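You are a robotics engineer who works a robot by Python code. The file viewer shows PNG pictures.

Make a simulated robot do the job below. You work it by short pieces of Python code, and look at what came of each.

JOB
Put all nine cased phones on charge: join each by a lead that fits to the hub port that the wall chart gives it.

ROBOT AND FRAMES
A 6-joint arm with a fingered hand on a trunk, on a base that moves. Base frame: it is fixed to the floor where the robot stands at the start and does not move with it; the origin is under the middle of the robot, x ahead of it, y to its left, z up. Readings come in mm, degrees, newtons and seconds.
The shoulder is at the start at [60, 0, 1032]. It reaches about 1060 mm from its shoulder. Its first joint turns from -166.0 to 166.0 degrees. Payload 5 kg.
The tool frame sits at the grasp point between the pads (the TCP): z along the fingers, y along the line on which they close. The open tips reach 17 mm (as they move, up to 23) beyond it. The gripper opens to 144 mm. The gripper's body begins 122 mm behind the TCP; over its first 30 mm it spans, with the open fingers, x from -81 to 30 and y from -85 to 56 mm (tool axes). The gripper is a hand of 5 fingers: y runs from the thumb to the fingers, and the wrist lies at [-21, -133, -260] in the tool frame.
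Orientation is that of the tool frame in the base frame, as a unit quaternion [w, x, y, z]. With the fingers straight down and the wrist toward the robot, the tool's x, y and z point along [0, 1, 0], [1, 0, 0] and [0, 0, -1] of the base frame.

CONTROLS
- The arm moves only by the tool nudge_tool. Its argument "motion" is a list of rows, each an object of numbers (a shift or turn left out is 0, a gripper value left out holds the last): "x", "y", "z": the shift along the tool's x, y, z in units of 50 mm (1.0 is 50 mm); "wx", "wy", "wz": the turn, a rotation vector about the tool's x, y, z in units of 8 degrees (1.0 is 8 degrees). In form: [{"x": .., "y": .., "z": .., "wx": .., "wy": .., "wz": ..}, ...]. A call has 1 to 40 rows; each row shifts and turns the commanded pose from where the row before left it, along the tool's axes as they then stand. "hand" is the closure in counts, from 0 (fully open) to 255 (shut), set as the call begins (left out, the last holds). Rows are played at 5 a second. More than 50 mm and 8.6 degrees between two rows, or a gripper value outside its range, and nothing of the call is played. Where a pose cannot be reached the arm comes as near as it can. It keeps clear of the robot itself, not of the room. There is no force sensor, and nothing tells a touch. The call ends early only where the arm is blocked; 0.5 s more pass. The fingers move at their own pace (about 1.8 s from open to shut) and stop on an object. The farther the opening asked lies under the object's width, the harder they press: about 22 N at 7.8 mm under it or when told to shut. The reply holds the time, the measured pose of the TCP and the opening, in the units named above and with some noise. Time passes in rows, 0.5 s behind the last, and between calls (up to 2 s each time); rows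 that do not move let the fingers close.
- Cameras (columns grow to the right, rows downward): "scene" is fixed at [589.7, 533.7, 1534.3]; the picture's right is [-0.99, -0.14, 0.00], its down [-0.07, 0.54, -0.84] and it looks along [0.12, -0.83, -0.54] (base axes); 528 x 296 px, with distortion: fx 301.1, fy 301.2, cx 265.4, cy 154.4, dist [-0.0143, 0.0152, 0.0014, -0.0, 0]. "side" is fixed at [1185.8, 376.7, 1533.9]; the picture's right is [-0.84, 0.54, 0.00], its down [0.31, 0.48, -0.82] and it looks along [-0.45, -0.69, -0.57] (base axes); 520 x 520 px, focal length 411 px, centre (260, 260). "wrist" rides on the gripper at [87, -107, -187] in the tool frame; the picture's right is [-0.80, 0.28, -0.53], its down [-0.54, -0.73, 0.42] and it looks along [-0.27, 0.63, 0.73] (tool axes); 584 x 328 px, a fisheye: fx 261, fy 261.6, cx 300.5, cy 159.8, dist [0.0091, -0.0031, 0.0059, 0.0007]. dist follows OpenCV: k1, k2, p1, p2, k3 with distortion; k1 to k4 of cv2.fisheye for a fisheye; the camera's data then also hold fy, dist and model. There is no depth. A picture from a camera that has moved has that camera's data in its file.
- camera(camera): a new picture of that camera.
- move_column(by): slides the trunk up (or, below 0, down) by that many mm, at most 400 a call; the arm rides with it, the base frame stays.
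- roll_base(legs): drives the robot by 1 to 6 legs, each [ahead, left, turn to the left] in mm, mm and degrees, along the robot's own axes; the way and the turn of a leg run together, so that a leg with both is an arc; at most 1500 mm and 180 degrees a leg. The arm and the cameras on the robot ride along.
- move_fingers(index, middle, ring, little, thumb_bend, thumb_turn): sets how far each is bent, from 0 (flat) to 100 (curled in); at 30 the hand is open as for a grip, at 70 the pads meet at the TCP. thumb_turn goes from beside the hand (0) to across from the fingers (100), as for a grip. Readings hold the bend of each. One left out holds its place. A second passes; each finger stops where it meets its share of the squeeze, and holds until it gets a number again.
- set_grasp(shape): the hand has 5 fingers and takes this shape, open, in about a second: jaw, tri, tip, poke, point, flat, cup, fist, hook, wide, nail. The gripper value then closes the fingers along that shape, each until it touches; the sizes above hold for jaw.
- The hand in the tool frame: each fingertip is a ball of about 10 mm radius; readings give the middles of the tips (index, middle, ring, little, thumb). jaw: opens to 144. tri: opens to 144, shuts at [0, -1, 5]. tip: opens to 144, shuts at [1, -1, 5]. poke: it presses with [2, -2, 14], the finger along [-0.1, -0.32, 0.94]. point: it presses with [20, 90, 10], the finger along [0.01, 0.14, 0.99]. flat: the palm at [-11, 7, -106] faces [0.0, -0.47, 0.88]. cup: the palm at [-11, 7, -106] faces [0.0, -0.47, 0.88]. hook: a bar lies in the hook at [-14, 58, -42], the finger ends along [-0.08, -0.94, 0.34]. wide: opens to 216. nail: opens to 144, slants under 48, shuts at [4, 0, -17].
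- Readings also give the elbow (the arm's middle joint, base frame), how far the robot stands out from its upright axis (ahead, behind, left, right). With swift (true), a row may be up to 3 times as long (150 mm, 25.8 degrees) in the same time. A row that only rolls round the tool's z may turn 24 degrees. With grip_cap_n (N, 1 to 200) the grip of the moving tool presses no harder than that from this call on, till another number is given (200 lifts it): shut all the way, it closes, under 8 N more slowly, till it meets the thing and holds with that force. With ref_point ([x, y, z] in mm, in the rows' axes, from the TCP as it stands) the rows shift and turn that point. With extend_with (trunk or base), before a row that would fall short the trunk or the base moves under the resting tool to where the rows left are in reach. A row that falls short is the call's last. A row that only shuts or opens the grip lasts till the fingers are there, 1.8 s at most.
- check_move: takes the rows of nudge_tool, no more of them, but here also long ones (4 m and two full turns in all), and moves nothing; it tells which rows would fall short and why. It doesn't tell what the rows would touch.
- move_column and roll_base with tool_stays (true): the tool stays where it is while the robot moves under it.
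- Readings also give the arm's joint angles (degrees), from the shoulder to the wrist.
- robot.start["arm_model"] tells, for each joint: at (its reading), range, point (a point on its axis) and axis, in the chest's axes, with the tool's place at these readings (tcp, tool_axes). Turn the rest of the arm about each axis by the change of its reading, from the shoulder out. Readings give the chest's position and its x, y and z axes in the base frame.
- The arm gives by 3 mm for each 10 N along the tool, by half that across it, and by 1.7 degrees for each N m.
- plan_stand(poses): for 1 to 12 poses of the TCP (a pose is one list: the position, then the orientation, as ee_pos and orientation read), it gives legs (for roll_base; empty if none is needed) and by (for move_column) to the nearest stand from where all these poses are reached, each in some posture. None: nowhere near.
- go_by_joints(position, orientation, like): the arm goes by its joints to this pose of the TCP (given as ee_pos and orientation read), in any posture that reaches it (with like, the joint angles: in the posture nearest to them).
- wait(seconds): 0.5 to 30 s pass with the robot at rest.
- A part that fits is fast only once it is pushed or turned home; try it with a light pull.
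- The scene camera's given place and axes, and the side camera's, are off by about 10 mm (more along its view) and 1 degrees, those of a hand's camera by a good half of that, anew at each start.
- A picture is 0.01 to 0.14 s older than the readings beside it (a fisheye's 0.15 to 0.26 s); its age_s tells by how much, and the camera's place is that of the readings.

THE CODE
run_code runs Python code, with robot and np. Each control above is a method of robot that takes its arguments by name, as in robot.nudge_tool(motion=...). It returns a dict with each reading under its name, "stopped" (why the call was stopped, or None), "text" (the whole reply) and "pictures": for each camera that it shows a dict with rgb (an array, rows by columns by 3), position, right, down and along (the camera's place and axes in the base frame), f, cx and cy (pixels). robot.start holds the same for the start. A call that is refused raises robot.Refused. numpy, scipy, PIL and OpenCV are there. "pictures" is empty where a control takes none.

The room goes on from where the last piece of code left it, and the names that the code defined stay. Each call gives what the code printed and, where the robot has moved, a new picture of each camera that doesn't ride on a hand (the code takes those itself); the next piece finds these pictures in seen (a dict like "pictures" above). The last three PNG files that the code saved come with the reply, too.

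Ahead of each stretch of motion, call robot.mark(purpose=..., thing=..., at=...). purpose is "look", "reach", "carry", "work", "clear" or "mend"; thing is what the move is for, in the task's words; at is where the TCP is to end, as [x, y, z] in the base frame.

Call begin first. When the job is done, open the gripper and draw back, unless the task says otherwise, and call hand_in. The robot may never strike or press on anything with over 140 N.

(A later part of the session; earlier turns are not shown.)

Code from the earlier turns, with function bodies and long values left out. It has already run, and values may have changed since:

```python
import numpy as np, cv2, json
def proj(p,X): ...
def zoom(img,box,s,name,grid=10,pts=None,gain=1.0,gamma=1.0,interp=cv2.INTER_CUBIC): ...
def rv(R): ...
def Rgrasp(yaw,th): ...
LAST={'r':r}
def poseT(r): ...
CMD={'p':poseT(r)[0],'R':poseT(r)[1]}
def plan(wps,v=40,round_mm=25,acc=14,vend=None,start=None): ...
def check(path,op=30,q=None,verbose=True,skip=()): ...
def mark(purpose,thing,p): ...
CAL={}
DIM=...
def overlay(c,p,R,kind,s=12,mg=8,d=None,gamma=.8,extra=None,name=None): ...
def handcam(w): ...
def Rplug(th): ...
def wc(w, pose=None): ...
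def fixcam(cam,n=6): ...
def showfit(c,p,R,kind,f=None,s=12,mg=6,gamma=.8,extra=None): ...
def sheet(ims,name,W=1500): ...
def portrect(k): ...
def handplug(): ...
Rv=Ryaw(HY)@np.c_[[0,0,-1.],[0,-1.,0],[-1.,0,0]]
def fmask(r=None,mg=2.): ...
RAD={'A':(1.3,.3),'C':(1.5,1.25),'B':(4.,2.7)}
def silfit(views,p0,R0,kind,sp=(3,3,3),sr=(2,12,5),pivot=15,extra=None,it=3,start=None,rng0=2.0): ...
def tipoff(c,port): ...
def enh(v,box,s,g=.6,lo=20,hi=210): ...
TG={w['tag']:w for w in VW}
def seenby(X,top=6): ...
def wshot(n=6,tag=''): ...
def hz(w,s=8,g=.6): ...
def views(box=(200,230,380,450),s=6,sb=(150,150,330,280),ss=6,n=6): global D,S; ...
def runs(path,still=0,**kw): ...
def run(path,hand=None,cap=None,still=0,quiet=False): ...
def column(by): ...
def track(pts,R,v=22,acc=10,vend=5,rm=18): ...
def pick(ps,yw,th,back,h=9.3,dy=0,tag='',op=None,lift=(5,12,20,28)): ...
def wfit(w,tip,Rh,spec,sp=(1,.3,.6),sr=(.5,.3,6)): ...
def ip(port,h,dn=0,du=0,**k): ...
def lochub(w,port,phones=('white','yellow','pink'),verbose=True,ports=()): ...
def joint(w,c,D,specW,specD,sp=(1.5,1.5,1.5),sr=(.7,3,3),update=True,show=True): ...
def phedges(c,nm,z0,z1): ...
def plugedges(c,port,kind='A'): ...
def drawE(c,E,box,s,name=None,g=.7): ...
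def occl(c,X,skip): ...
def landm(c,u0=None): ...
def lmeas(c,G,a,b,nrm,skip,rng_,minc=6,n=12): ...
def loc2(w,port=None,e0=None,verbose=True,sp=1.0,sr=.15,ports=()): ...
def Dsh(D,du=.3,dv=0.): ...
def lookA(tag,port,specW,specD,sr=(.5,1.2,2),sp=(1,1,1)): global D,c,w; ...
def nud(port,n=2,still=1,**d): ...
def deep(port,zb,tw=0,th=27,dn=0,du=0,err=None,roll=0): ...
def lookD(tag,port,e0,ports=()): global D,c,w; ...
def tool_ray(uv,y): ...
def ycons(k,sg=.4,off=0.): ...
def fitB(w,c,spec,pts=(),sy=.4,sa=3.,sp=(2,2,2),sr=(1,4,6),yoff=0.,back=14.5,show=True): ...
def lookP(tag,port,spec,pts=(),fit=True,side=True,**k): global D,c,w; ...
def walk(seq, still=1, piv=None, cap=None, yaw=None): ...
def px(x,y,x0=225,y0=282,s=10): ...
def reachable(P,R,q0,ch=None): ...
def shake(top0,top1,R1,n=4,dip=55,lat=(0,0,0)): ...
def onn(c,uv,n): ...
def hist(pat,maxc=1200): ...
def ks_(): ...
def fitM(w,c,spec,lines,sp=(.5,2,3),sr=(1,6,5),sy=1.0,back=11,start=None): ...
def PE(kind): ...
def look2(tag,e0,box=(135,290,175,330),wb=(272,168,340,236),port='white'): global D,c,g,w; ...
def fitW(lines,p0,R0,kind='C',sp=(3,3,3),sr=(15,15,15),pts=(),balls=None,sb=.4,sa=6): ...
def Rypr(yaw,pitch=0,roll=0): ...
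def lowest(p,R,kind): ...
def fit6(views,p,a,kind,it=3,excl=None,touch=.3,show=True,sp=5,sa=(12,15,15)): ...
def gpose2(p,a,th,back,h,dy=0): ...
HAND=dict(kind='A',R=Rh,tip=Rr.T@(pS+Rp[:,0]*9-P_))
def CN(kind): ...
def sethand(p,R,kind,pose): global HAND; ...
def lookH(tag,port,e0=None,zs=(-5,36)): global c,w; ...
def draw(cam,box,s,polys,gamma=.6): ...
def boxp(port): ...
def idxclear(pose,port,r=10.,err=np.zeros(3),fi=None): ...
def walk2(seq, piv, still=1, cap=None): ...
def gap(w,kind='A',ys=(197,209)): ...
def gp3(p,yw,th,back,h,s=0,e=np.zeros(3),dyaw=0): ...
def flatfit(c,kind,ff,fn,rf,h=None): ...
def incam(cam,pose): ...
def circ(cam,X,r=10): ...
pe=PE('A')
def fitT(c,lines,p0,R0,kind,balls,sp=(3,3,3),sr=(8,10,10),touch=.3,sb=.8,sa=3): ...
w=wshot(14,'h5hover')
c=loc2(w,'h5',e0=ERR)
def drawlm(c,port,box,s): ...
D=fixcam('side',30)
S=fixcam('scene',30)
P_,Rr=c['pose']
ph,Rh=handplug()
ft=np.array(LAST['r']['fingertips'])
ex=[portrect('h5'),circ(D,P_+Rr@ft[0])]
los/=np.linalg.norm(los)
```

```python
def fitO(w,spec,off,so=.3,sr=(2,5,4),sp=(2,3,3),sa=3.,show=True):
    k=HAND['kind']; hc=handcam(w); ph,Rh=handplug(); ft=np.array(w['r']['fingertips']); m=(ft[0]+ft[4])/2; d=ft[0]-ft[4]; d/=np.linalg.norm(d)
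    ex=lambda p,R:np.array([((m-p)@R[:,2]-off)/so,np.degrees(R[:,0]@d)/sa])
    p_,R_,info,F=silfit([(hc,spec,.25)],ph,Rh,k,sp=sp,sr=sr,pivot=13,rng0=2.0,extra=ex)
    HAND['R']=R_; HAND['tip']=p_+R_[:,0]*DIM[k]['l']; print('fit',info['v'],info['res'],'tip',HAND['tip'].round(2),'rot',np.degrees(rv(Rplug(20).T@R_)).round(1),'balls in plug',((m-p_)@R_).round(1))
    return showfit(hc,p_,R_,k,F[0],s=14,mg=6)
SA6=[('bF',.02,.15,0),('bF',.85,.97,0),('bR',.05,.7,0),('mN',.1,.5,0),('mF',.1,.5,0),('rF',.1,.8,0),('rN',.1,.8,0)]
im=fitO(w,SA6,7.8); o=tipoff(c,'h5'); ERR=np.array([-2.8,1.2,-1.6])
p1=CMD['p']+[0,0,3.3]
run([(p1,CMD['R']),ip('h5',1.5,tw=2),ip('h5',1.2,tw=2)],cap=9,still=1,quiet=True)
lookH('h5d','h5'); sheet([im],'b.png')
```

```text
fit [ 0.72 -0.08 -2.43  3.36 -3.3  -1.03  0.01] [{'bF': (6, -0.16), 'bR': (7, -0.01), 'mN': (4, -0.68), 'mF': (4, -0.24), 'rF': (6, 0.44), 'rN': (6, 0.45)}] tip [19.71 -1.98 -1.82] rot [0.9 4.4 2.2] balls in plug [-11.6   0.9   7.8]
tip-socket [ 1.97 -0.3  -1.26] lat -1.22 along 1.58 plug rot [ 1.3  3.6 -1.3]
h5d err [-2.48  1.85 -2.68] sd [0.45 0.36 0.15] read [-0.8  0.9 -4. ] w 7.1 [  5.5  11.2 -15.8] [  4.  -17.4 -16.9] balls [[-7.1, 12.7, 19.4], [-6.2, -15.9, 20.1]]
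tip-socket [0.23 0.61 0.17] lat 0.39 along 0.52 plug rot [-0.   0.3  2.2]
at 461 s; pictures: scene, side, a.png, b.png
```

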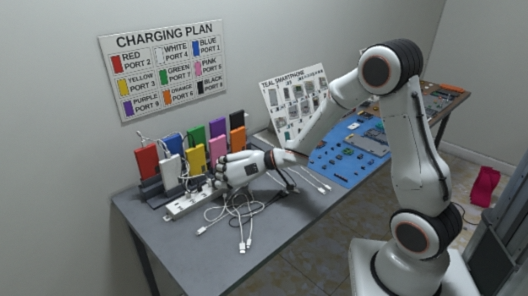

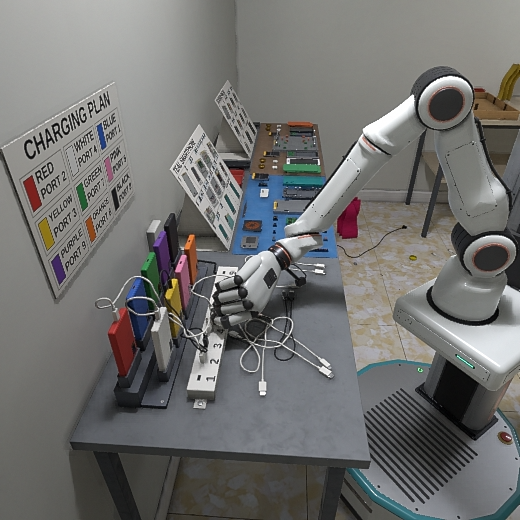

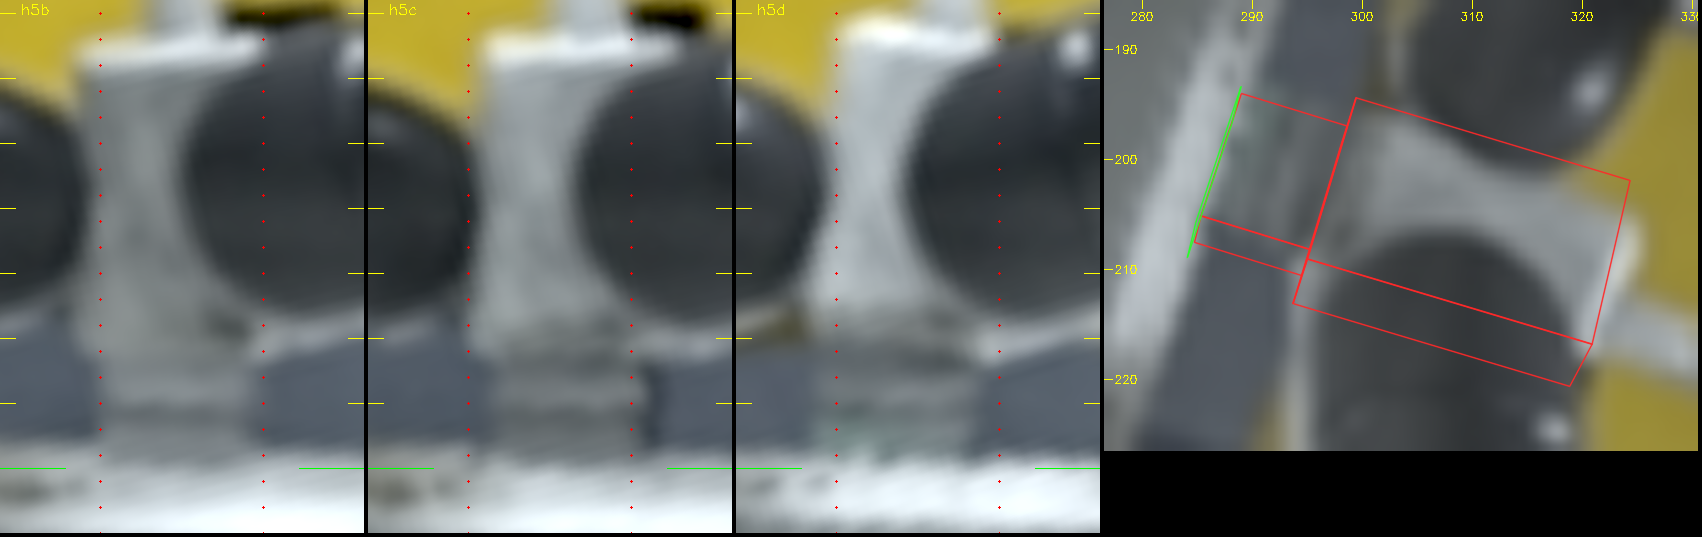

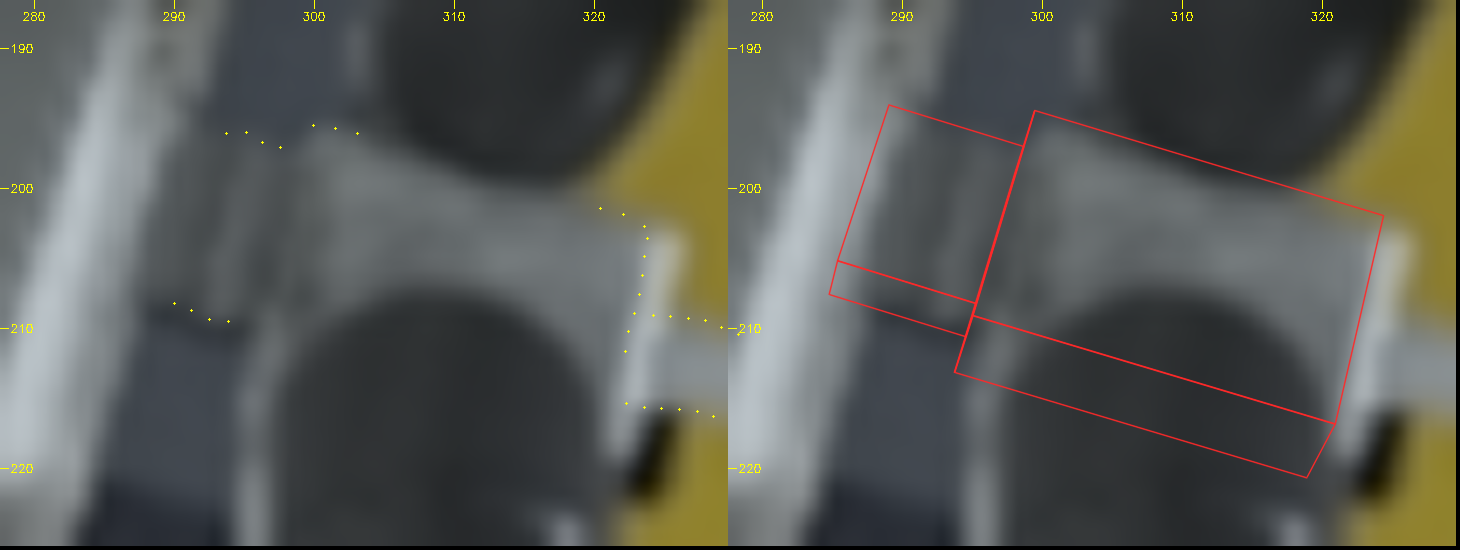

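```python
hist("'h4[b-h]'|'h3[a-f]'",maxc=520)
for t in ['A5shut','h3hover','h3low','h3a','h3b','h3c','h3d','h3e','h3f','A7shut','h4hover','h4a','h4b','h4c','h4d','h4e','h4f','h4g','h4h']:
    v=TG[t]; f=v['r']['fingertips']; print(t,v['r']['gripper_width'],f[0],f[4],v['cmd'][0].round(1),(poseT(v['r'])[0]-v['cmd'][0]).round(1))
sheet([zoom(TG[t]['avg'],(278,182,332,222),6,None,gamma=.7,grid=0) for t in ['A5shut','h3hover','h3low','h3a','h3b','h3c','h3d','h3e','h3f','A7shut','h4hover','h4a','h4b','h4c','h4d','h4e','h4f','h4g','h4h']],'a.png',1700); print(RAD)
```

```text
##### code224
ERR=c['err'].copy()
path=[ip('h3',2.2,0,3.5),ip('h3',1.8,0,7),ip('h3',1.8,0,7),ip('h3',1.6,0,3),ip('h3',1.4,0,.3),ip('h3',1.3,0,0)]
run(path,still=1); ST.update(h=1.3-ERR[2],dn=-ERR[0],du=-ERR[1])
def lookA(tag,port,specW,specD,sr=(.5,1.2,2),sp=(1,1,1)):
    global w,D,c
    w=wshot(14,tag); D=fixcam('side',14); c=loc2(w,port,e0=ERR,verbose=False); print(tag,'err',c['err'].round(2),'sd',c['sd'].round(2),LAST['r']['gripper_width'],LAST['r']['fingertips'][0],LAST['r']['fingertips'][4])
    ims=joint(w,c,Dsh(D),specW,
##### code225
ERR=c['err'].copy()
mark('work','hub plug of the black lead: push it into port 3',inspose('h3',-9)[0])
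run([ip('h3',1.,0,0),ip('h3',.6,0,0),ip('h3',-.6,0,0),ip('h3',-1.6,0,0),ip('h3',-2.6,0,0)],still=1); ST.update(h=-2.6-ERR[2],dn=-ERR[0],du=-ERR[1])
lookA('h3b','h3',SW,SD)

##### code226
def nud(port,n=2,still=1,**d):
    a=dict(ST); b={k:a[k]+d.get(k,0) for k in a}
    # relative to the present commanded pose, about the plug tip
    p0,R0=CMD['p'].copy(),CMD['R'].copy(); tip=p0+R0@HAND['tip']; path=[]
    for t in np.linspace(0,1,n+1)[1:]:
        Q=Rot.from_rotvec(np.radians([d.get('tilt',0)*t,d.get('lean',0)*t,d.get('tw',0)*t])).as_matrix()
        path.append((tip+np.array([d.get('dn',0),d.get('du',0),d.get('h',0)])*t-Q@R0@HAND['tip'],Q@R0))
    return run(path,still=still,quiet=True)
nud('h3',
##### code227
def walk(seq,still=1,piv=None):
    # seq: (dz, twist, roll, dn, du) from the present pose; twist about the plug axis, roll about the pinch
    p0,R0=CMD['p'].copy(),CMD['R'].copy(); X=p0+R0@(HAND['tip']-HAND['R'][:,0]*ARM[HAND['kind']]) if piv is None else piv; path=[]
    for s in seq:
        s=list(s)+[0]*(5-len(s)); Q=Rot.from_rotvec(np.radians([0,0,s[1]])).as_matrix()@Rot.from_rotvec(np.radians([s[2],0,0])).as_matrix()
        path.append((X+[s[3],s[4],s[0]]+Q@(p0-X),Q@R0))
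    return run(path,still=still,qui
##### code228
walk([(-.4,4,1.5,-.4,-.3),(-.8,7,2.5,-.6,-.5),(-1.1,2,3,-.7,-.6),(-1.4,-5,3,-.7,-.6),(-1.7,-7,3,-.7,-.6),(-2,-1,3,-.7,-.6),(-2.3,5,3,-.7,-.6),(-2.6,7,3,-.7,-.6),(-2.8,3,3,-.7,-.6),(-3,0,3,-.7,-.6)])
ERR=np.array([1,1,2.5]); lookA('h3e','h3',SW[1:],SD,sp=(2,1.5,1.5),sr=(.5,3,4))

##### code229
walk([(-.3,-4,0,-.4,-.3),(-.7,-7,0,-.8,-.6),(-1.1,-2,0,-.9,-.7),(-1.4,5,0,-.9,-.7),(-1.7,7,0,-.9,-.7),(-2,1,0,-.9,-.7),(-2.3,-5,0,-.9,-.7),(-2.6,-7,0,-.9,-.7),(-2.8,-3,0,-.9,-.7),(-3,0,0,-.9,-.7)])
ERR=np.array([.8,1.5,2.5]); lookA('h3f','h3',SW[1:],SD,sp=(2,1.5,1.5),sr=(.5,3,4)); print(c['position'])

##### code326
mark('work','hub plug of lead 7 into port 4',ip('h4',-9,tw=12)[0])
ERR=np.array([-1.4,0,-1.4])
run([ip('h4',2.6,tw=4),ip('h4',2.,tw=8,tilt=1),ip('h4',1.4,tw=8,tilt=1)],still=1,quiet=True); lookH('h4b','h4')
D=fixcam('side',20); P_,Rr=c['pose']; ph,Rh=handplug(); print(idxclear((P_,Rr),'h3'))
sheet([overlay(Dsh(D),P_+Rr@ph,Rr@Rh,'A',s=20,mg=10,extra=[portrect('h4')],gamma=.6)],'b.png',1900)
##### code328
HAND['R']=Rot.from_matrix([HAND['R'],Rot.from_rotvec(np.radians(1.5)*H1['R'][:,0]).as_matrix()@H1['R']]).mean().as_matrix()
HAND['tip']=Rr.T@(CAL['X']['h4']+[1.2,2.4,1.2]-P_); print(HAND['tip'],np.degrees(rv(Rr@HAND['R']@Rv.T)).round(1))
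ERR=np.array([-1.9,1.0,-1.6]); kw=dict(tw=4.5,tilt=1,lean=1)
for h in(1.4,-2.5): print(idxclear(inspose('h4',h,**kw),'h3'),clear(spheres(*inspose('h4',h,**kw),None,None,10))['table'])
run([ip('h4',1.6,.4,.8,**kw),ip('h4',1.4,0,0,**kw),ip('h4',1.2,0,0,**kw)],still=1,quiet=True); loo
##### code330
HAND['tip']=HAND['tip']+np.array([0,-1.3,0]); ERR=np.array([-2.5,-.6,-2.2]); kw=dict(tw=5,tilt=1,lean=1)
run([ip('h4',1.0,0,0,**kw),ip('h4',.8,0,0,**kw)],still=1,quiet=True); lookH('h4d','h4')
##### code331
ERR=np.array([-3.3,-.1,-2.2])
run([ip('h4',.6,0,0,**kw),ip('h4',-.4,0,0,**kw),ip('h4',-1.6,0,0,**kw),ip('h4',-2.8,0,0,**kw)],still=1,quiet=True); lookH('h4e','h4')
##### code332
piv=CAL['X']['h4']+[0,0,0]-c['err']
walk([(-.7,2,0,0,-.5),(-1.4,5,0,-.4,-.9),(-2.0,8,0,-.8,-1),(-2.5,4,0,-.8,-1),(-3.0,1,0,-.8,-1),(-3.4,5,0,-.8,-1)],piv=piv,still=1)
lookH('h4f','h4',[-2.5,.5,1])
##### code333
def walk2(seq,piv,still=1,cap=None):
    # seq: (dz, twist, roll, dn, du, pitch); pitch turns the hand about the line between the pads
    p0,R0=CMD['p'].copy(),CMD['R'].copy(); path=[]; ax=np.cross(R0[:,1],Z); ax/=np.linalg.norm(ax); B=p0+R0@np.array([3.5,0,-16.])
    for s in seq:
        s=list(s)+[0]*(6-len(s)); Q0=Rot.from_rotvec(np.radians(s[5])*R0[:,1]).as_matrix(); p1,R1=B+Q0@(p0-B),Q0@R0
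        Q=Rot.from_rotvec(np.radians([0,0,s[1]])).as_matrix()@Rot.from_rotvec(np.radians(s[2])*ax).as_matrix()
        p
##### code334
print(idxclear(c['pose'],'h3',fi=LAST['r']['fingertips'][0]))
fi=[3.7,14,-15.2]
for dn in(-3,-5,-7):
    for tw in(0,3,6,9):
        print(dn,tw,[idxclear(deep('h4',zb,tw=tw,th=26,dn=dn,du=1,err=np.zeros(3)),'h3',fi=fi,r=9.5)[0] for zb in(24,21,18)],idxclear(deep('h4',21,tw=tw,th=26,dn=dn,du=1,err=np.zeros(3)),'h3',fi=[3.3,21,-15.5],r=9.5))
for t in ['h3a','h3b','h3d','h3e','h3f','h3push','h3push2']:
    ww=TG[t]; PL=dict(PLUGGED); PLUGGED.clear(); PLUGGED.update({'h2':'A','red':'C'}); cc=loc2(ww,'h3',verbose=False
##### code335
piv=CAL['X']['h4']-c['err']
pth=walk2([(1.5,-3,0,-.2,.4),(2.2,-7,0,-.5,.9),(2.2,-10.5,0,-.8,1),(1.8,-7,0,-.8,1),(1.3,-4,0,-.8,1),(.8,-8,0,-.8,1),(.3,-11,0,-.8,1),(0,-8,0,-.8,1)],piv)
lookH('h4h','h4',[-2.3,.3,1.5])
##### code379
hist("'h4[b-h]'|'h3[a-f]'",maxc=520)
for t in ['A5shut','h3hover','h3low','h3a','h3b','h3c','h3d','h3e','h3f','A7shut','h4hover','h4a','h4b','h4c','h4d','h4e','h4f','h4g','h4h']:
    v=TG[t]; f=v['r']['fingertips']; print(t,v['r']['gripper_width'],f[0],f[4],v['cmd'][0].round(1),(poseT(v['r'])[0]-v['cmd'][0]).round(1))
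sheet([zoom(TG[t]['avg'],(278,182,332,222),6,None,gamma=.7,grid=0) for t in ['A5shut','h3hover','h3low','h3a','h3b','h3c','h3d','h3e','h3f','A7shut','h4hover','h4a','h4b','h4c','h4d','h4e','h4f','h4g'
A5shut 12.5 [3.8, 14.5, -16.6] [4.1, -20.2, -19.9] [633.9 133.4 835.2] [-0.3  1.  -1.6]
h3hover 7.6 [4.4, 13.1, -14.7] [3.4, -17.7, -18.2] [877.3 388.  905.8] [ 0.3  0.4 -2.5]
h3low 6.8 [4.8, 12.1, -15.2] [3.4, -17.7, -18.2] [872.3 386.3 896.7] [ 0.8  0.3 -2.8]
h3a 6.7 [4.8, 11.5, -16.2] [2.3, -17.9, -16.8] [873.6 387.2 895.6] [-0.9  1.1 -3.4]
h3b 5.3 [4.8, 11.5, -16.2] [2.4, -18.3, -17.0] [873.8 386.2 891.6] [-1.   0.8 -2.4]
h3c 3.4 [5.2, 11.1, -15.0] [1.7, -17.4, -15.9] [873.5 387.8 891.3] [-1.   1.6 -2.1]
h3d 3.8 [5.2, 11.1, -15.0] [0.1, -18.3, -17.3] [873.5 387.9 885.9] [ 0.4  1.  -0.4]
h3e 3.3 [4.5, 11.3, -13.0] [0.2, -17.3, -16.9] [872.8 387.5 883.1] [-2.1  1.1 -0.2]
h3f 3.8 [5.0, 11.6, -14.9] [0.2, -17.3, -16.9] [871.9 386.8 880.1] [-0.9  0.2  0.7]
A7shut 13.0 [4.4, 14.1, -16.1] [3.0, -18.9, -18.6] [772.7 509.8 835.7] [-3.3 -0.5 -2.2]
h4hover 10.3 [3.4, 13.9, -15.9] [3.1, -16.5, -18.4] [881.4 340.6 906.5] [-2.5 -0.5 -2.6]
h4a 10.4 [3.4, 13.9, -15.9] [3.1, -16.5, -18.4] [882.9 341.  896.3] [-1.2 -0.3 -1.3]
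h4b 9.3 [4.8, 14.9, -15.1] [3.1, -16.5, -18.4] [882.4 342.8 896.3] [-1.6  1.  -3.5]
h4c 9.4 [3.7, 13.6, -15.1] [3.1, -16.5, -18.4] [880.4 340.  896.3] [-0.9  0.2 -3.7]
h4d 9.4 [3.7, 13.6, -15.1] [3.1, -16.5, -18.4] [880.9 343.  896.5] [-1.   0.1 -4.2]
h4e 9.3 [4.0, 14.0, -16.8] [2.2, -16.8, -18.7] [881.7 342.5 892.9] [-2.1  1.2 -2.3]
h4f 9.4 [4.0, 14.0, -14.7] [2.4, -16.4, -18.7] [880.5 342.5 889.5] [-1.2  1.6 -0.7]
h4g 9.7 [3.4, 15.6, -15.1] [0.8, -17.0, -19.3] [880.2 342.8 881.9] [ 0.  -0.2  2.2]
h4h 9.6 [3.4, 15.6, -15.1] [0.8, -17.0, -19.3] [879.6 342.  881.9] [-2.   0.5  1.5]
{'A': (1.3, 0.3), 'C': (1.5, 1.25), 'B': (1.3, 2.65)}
at 461 s; pictures: a.png
```

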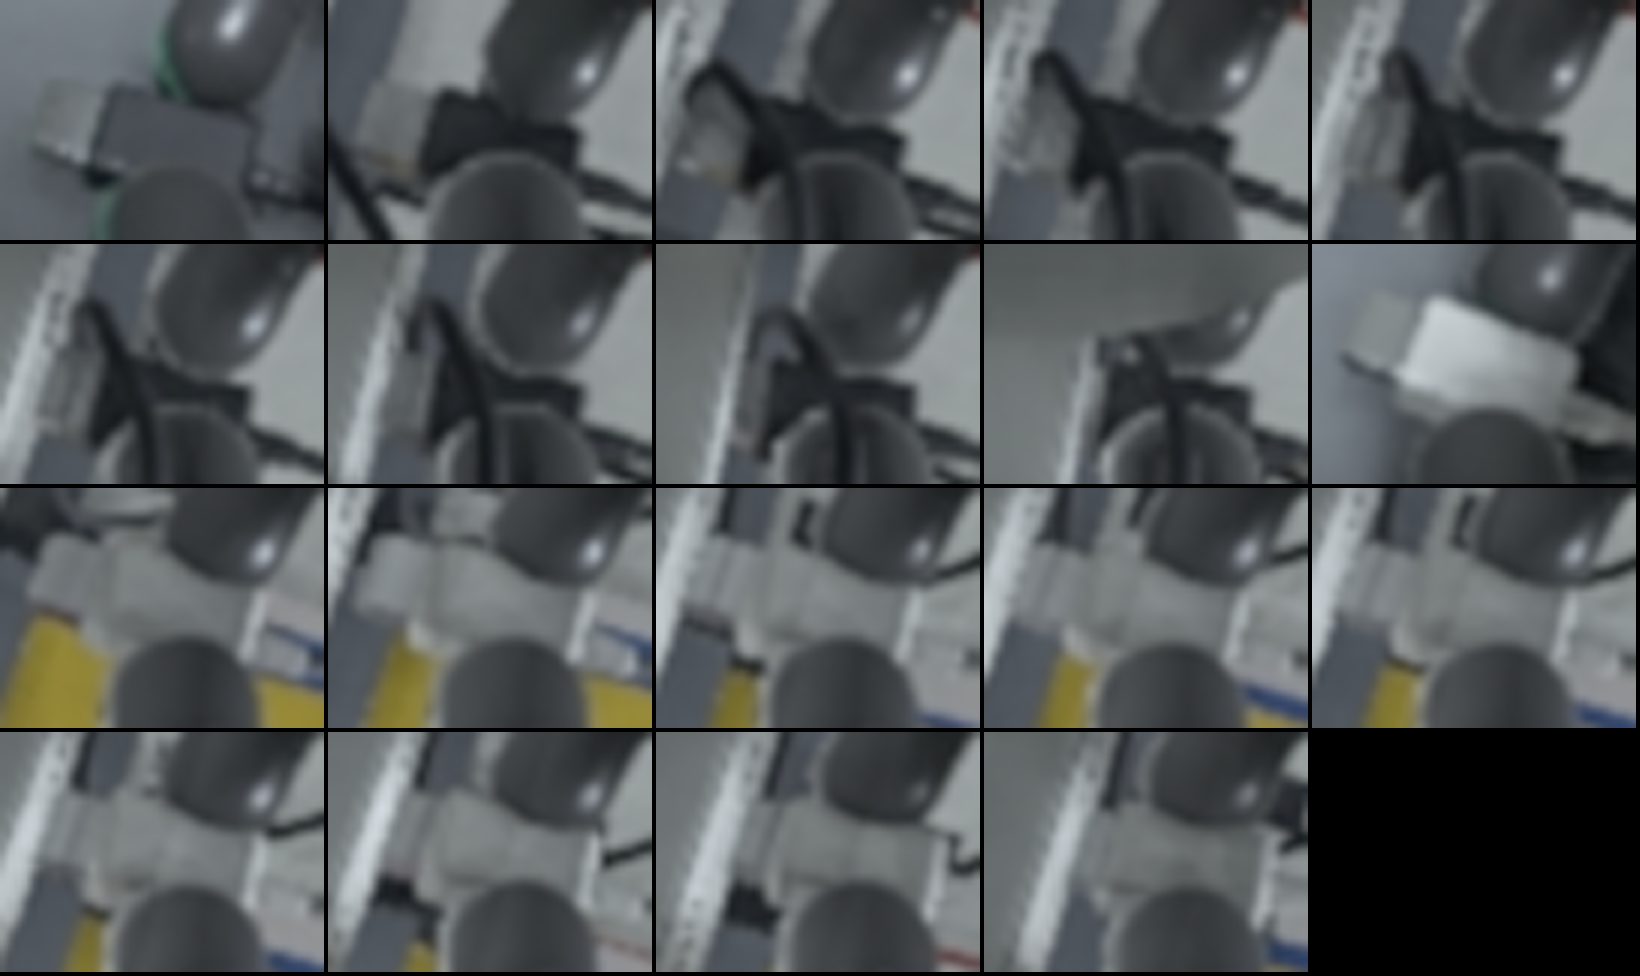

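```python
D=fixcam('side',30); Dd=Dsh(D)
sheet([zoom(np.clip((w['avg']-40)*1.5,0,255),(280,184,336,226),19,None,grid=5),zoom(Dd['avg'],(198,290,226,324),24,None,grid=2,gamma=.7)],'a.png',1900)
for z in(32,40,50): print(z,proj(Dd,CAL['X']['h5']+[0,0,z]),proj(Dd,CAL['X']['h5']+[5,0,z]))
```

```text
32 [[212.32 306.48]] [[210.19 306.39]]
40 [[212.09 303.87]] [[209.96 303.78]]
50 [[211.81 300.57]] [[209.66 300.48]]
at 461 s; pictures: a.png
```

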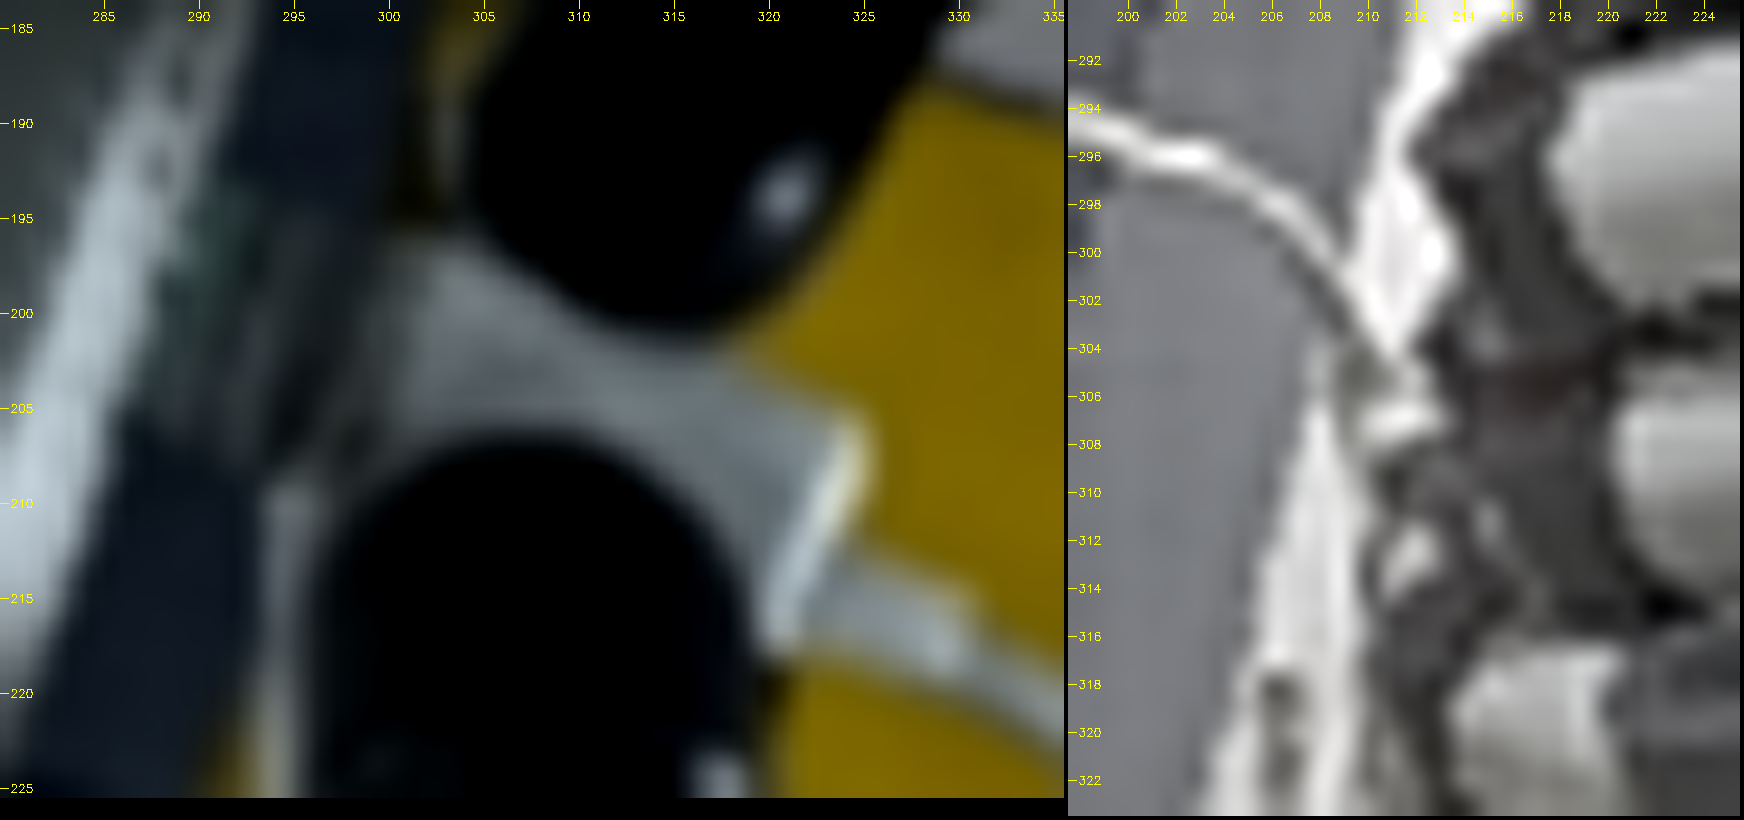

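```python
P_,Rr=c['pose']; ph,Rh=handplug(); ft=np.array(LAST['r']['fingertips']); B=ft[[0,4]]@Rr.T+P_
Ld,Wd,Hd=23.3,7.8,3.9
L=[(c,*pe['far'],(303,196.3),.4),(c,*pe['far'],(323,204.8),.3),(c,*pe['fr'],(323,207),.4),(c,*pe['fr'],(319.5,215.5),.4),(c,*pe['ax'],(324,215.3),.3),(c,*pe['ax'],(329.5,217.4),.3),(c,*pe['mfar'],(291,192.7),.6),(c,*pe['mfar'],(298,195.7),.5),(c,*pe['mnear'],(287,206.5),.8),(c,*pe['mnear'],(293,208.7),.8),
   (Dd,(-Ld,-Wd,-Hd),(-Ld,Wd,-Hd),(209.7,307.2),.3),(Dd,(-Ld,-Wd,Hd),(-Ld,Wd,Hd),(213.1,306.8),.4),(Dd,*pe['rb'],(211.3,308.0),.4),(Dd,*pe['ax'],(209.6,302.5),.5)]
p_,R_=fitW(L,P_+Rr@ph,Rr@Rh,'A',sp=(5,5,5),sr=(15,15,15),balls=B,sb=1.5,sa=15)
print('tip',(p_+9*R_[:,0]-CAL['X']['h5']).round(1),'rot',np.degrees(rv(R_@Rv.T)).round(1),'balls',((B-p_)@R_).round(1))
sheet([overlay(c,p_,R_,'A',s=14,mg=7,extra=[portrect('h5')]),overlay(Dd,p_,R_,'A',s=22,mg=7,extra=[portrect('h5')])],'a.png',1900)
```

```text
v [-1.1  0.2 -0.7  4.4  8.3 14.7] sd [1.6 1.  0.3 1.9 3.8 6.1] res [-1.3  0.1 -0.1  0.5 -0.4  0.6  0.7  1.2 -0.6 -0.   0.4  0.4  1.1  0.9 -0.3 -1.   0.3]
tip [-2.2  1.3 -0.4] rot [ 4.5  8.5 16.8] balls [[ -9.2 -14.3   4. ]
 [-11.6  13.3  11.5]]
at 461 s; pictures: a.png
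```

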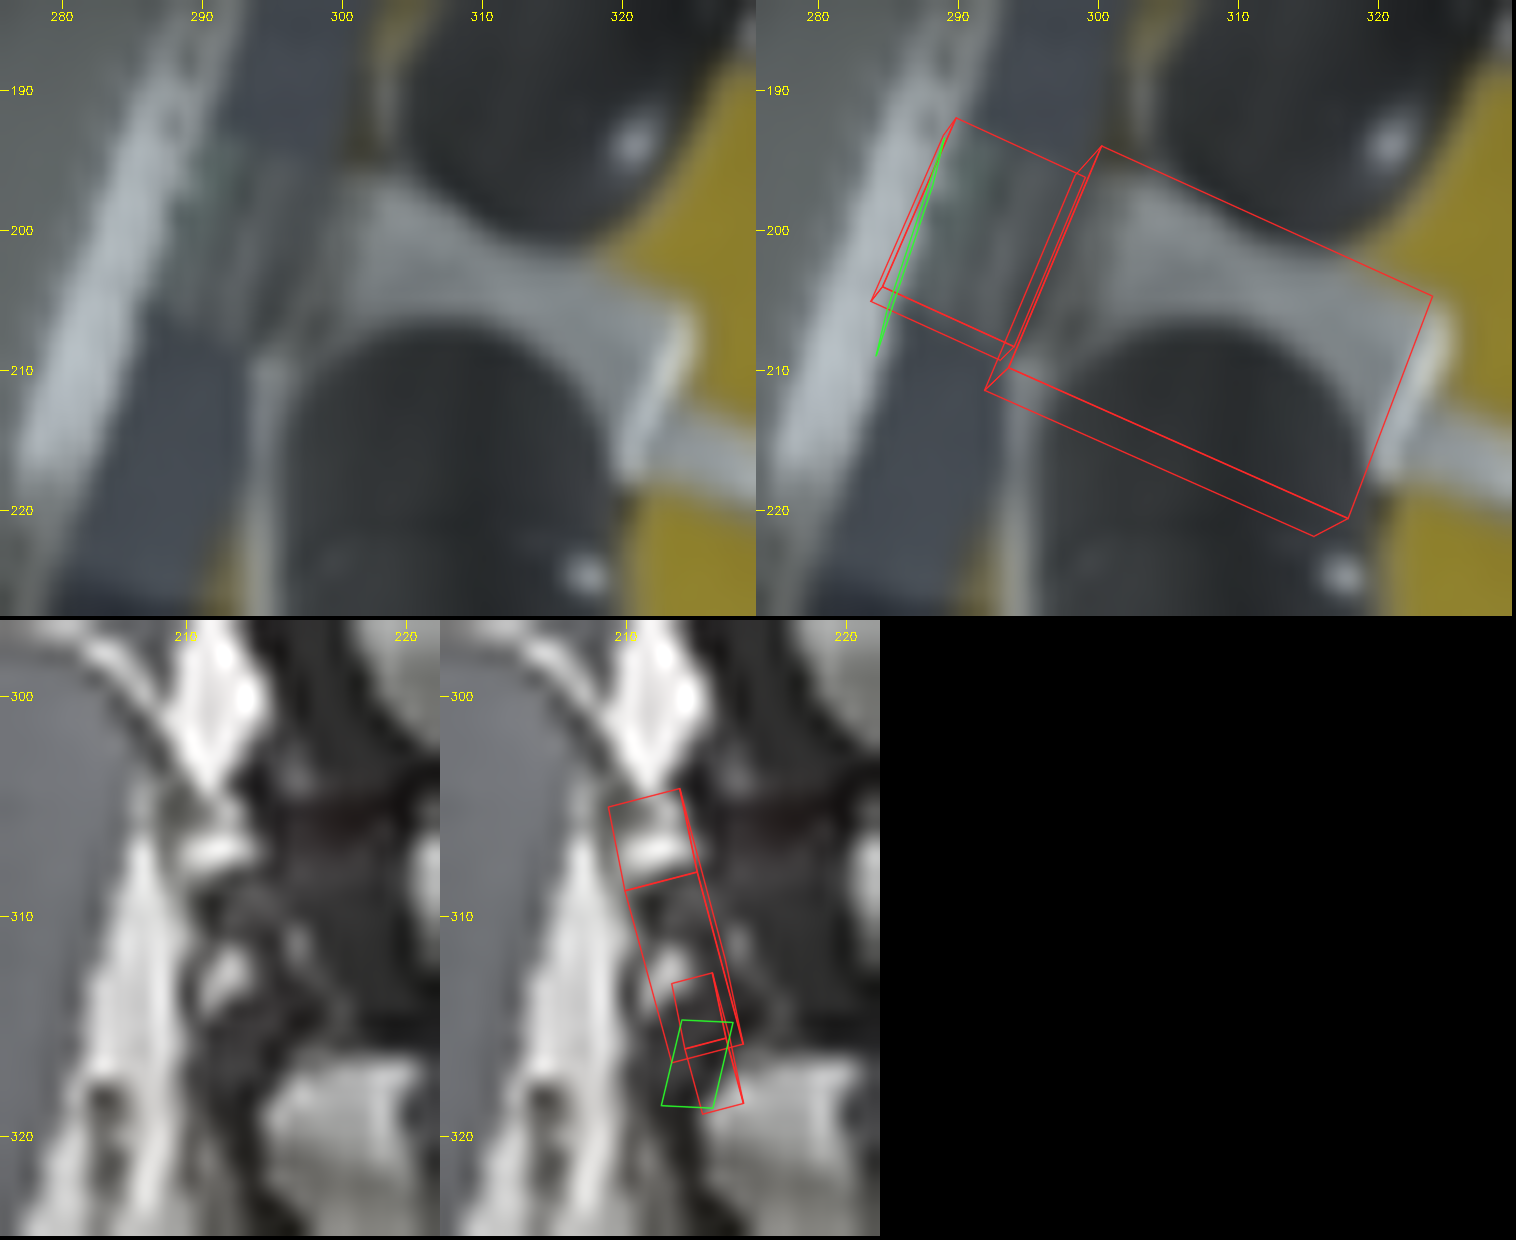

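```python
HAND['R']=Rr.T@R_; HAND['tip']=Rr.T@(p_+9*R_[:,0]+[0,0,1.5]-P_)
g=gp3([590,160,0],184,14,13,17.5,e=np.array([-2,0.4,-1.5]))
wp=[(CMD['p']+[-8,0,35],CMD['R']),(np.array([770,265,975.]),Rgrasp(190,-50)),(np.array([660,195,945.]),Rgrasp(188,-18)),(g[0]+[8,2,28],Rgrasp(185,8)),g]
path=plan(wp,v=30,acc=7,vend=4,round_mm=30); check(path,10)
mark('mend','hub plug of the lead for the pink phone: set it down to pinch it deeper',g[0])
run(path,still=1)
w=wshot(14,'k9'); c=wc(w); print(c['pose'][0]-CMD['p']); S=fixcam('scene',8); D=fixcam('side',8)
sheet([hz(w,12),enh(S,(240,150,340,225),9),enh(D,(215,245,340,320),8)],'a.png',1900)
```

```text
rows 21 ikerr 0.0 qend [  56.   20.  115. -124.  -90.   83.] qmin [  43.   -3.  115. -124.  -90.  -27.] qmax [ 57.  20. 131. -45. -59.  83.] dq [ 2.  5.  2. 11.  3. 11.]
  clear {'table': (6.6, 0, 20), 'hub': (12.8, 14, 0), 'front': (61.8, 11, 0), 'rack': (54.0, 11, 0), 'plate': (51.7, 11, 0)}
t 465.9 at [603.19 159.77 842.  ] err [-0.78 -0.67 -1.93] rot [-0.18  0.57  0.23] w 6.4 tips [5.5, 11.2, -15.8] [3.6, -18.1, -18.7] q [  56.   20.  115. -124.  -90.   84.] cz 1031.1
[-1.47  0.05 -0.66]
at 467 s; pictures: scene, side, a.png
```

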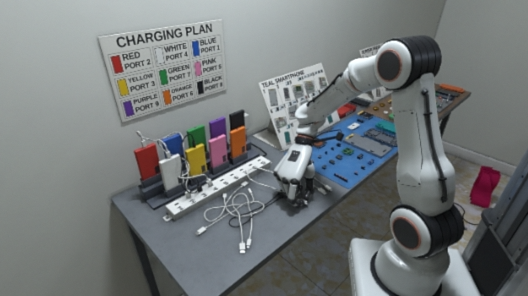

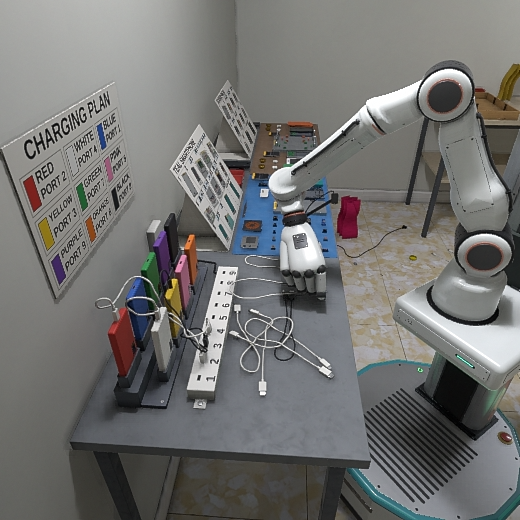

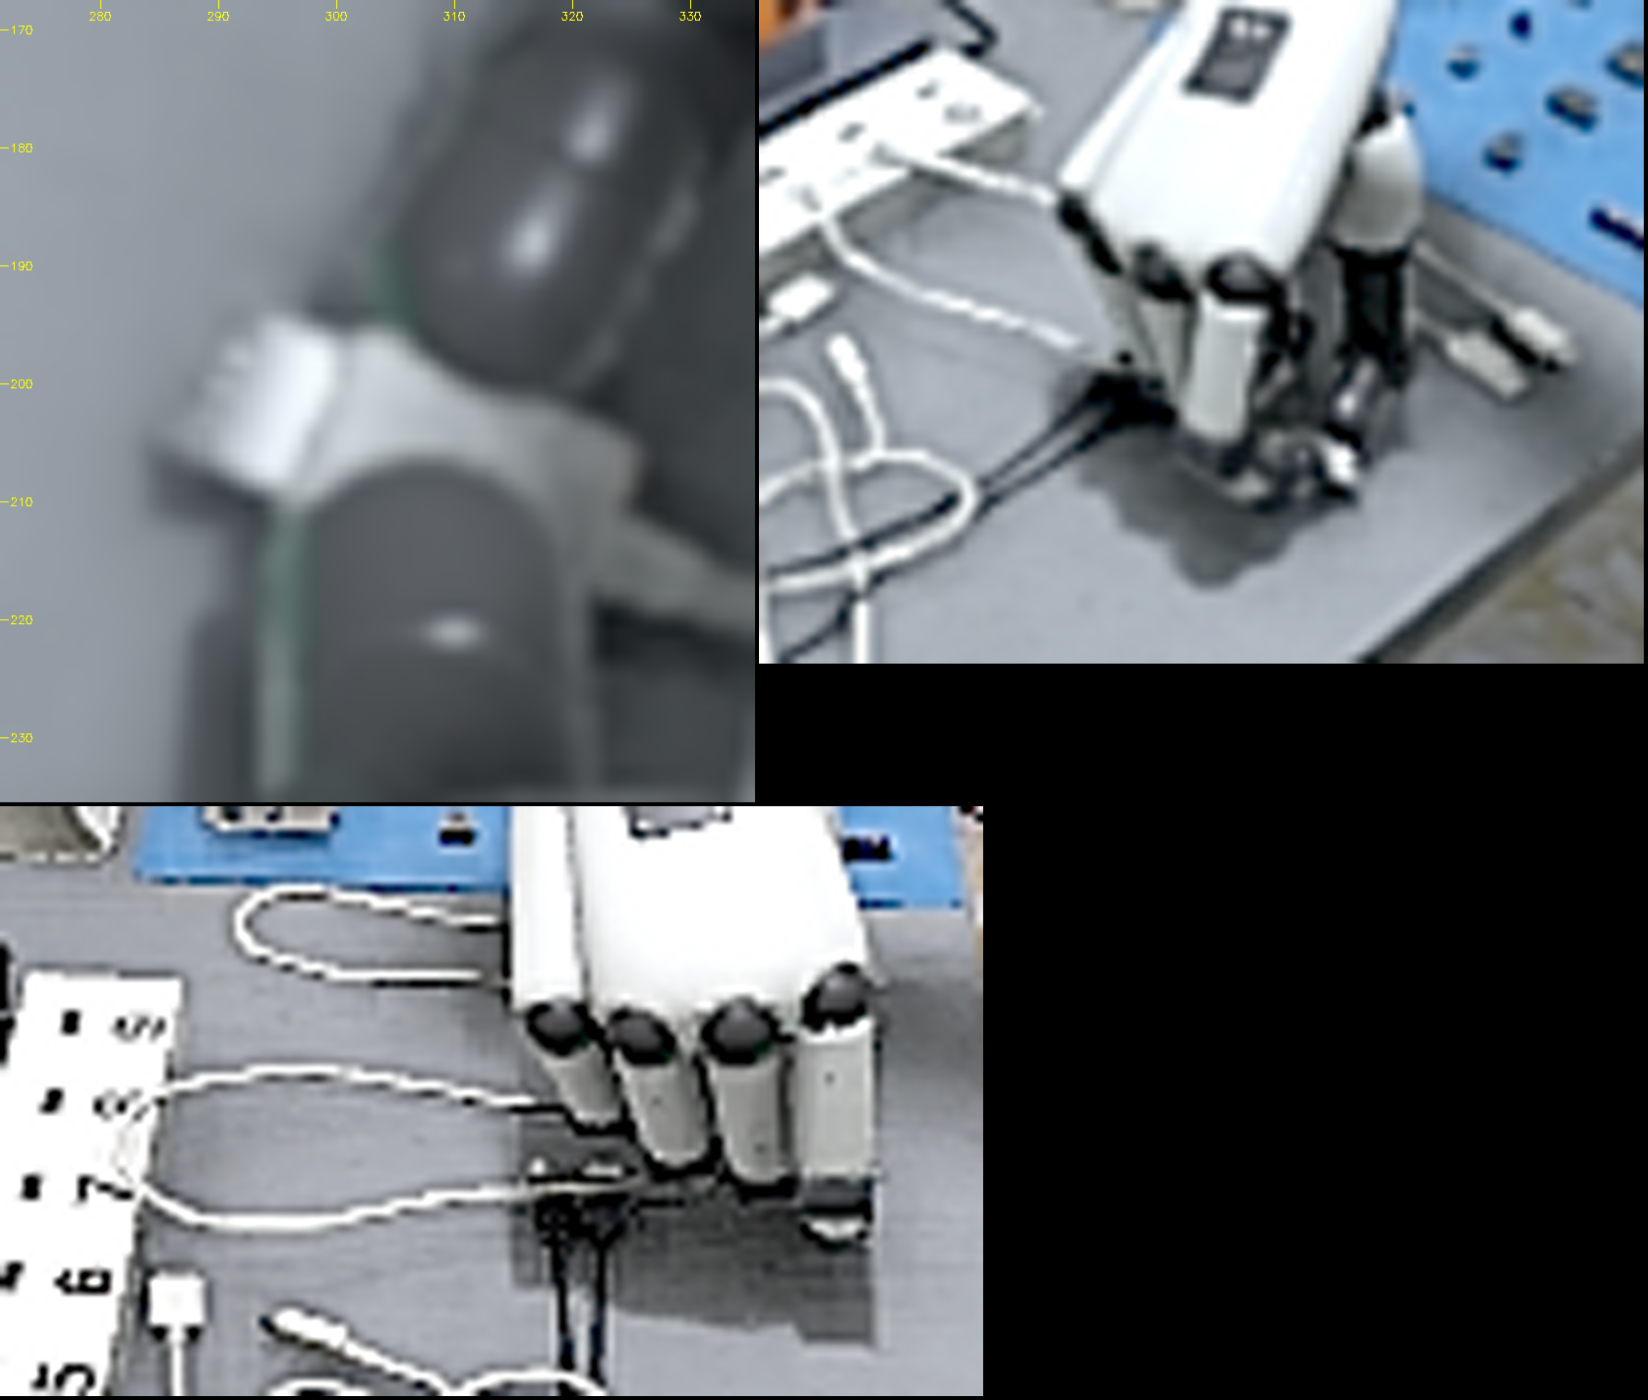

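```python
e=c['pose'][0]-CMD['p']
run([],hand=212,still=1,quiet=True)
g=gp3([590,160,0],184,20,15,11.5,e=e); run(plan([g],v=14,acc=8),still=1)
w=wshot(14,'k10'); c=wc(w); e=c['pose'][0]-CMD['p']; print(e)
zoom(w['avg'],(275,178,340,228),16,'a.png',grid=5,gamma=.8)
```

```text
t 470.0 at [602.2 160.9 836.3] err [-1.44  0.09 -0.99] rot [0.41 0.46 0.35] w 23.9 tips [3.0, 23.3, -15.9] [3.3, -24.3, -18.5] q [  55.   25.  110. -124.  -95.   89.] cz 1031.1
[-1.44 -0.38 -1.25]
at 470 s; pictures: scene, side, a.png
```

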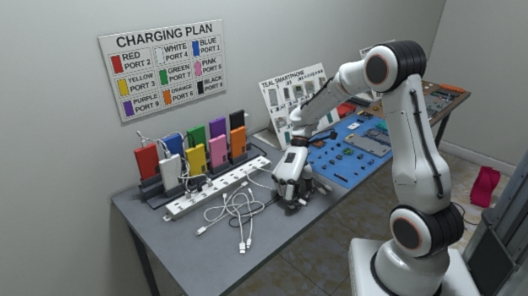

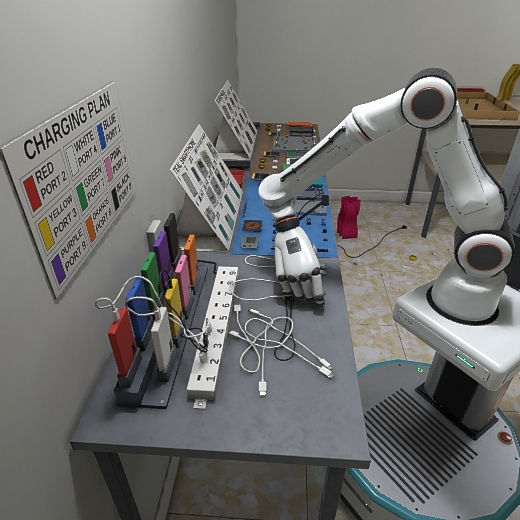

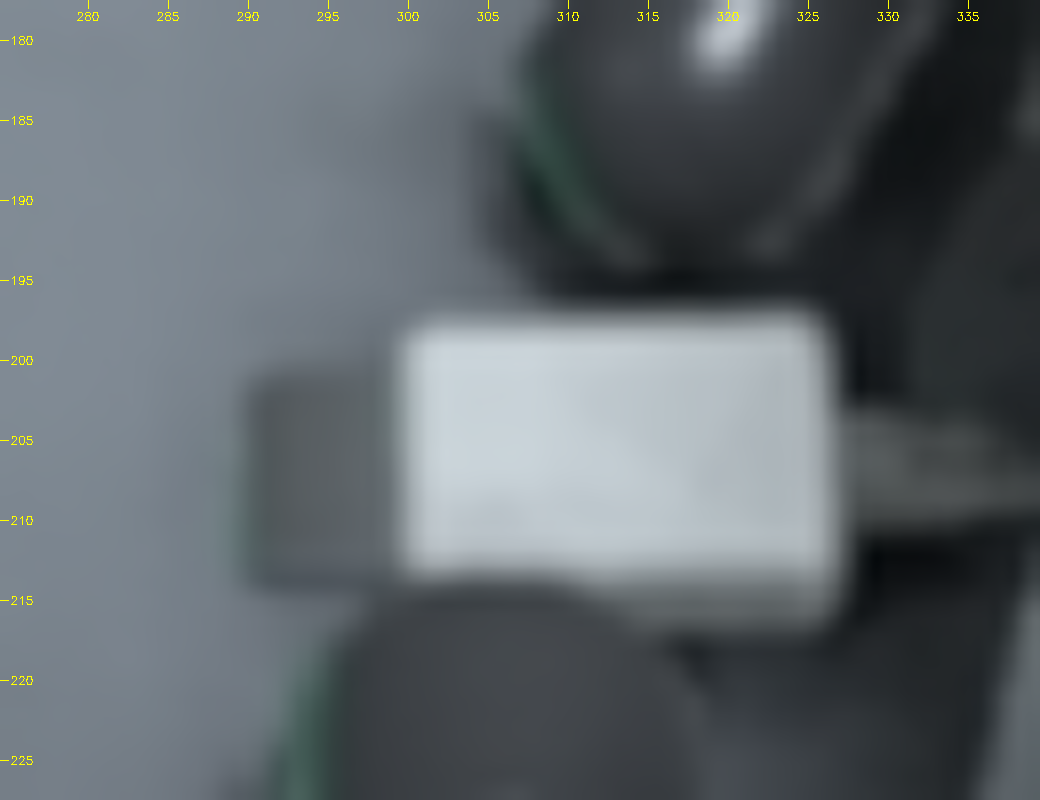

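```python
p0,y0=flatfit(c,'A',(299.6,197.5),(299.6,213.5),(326.3,196.7)); print(y0)
S=fixcam('scene',16)
pA,aA=fit6([c],p0,(y0-5,8,0),'A',excl=fmask(),touch=.05,show=False); Rp=Rypr(*aA)
sheet([overlay(c,pA,Rp,'A',s=14,mg=8),overlay(S,pA,Rp,'A',s=18,mg=8)],'a.png',1900)
```

```text
flat [596.4 155.2 846.1] W 15.7 L 25.3
-152.87300674762088
fit6 [597.2 155.1 846.5] h 4.3 ypr [-158.3   12.1    2. ] rms 8.7 low -0.0
at 470 s; pictures: a.png
```

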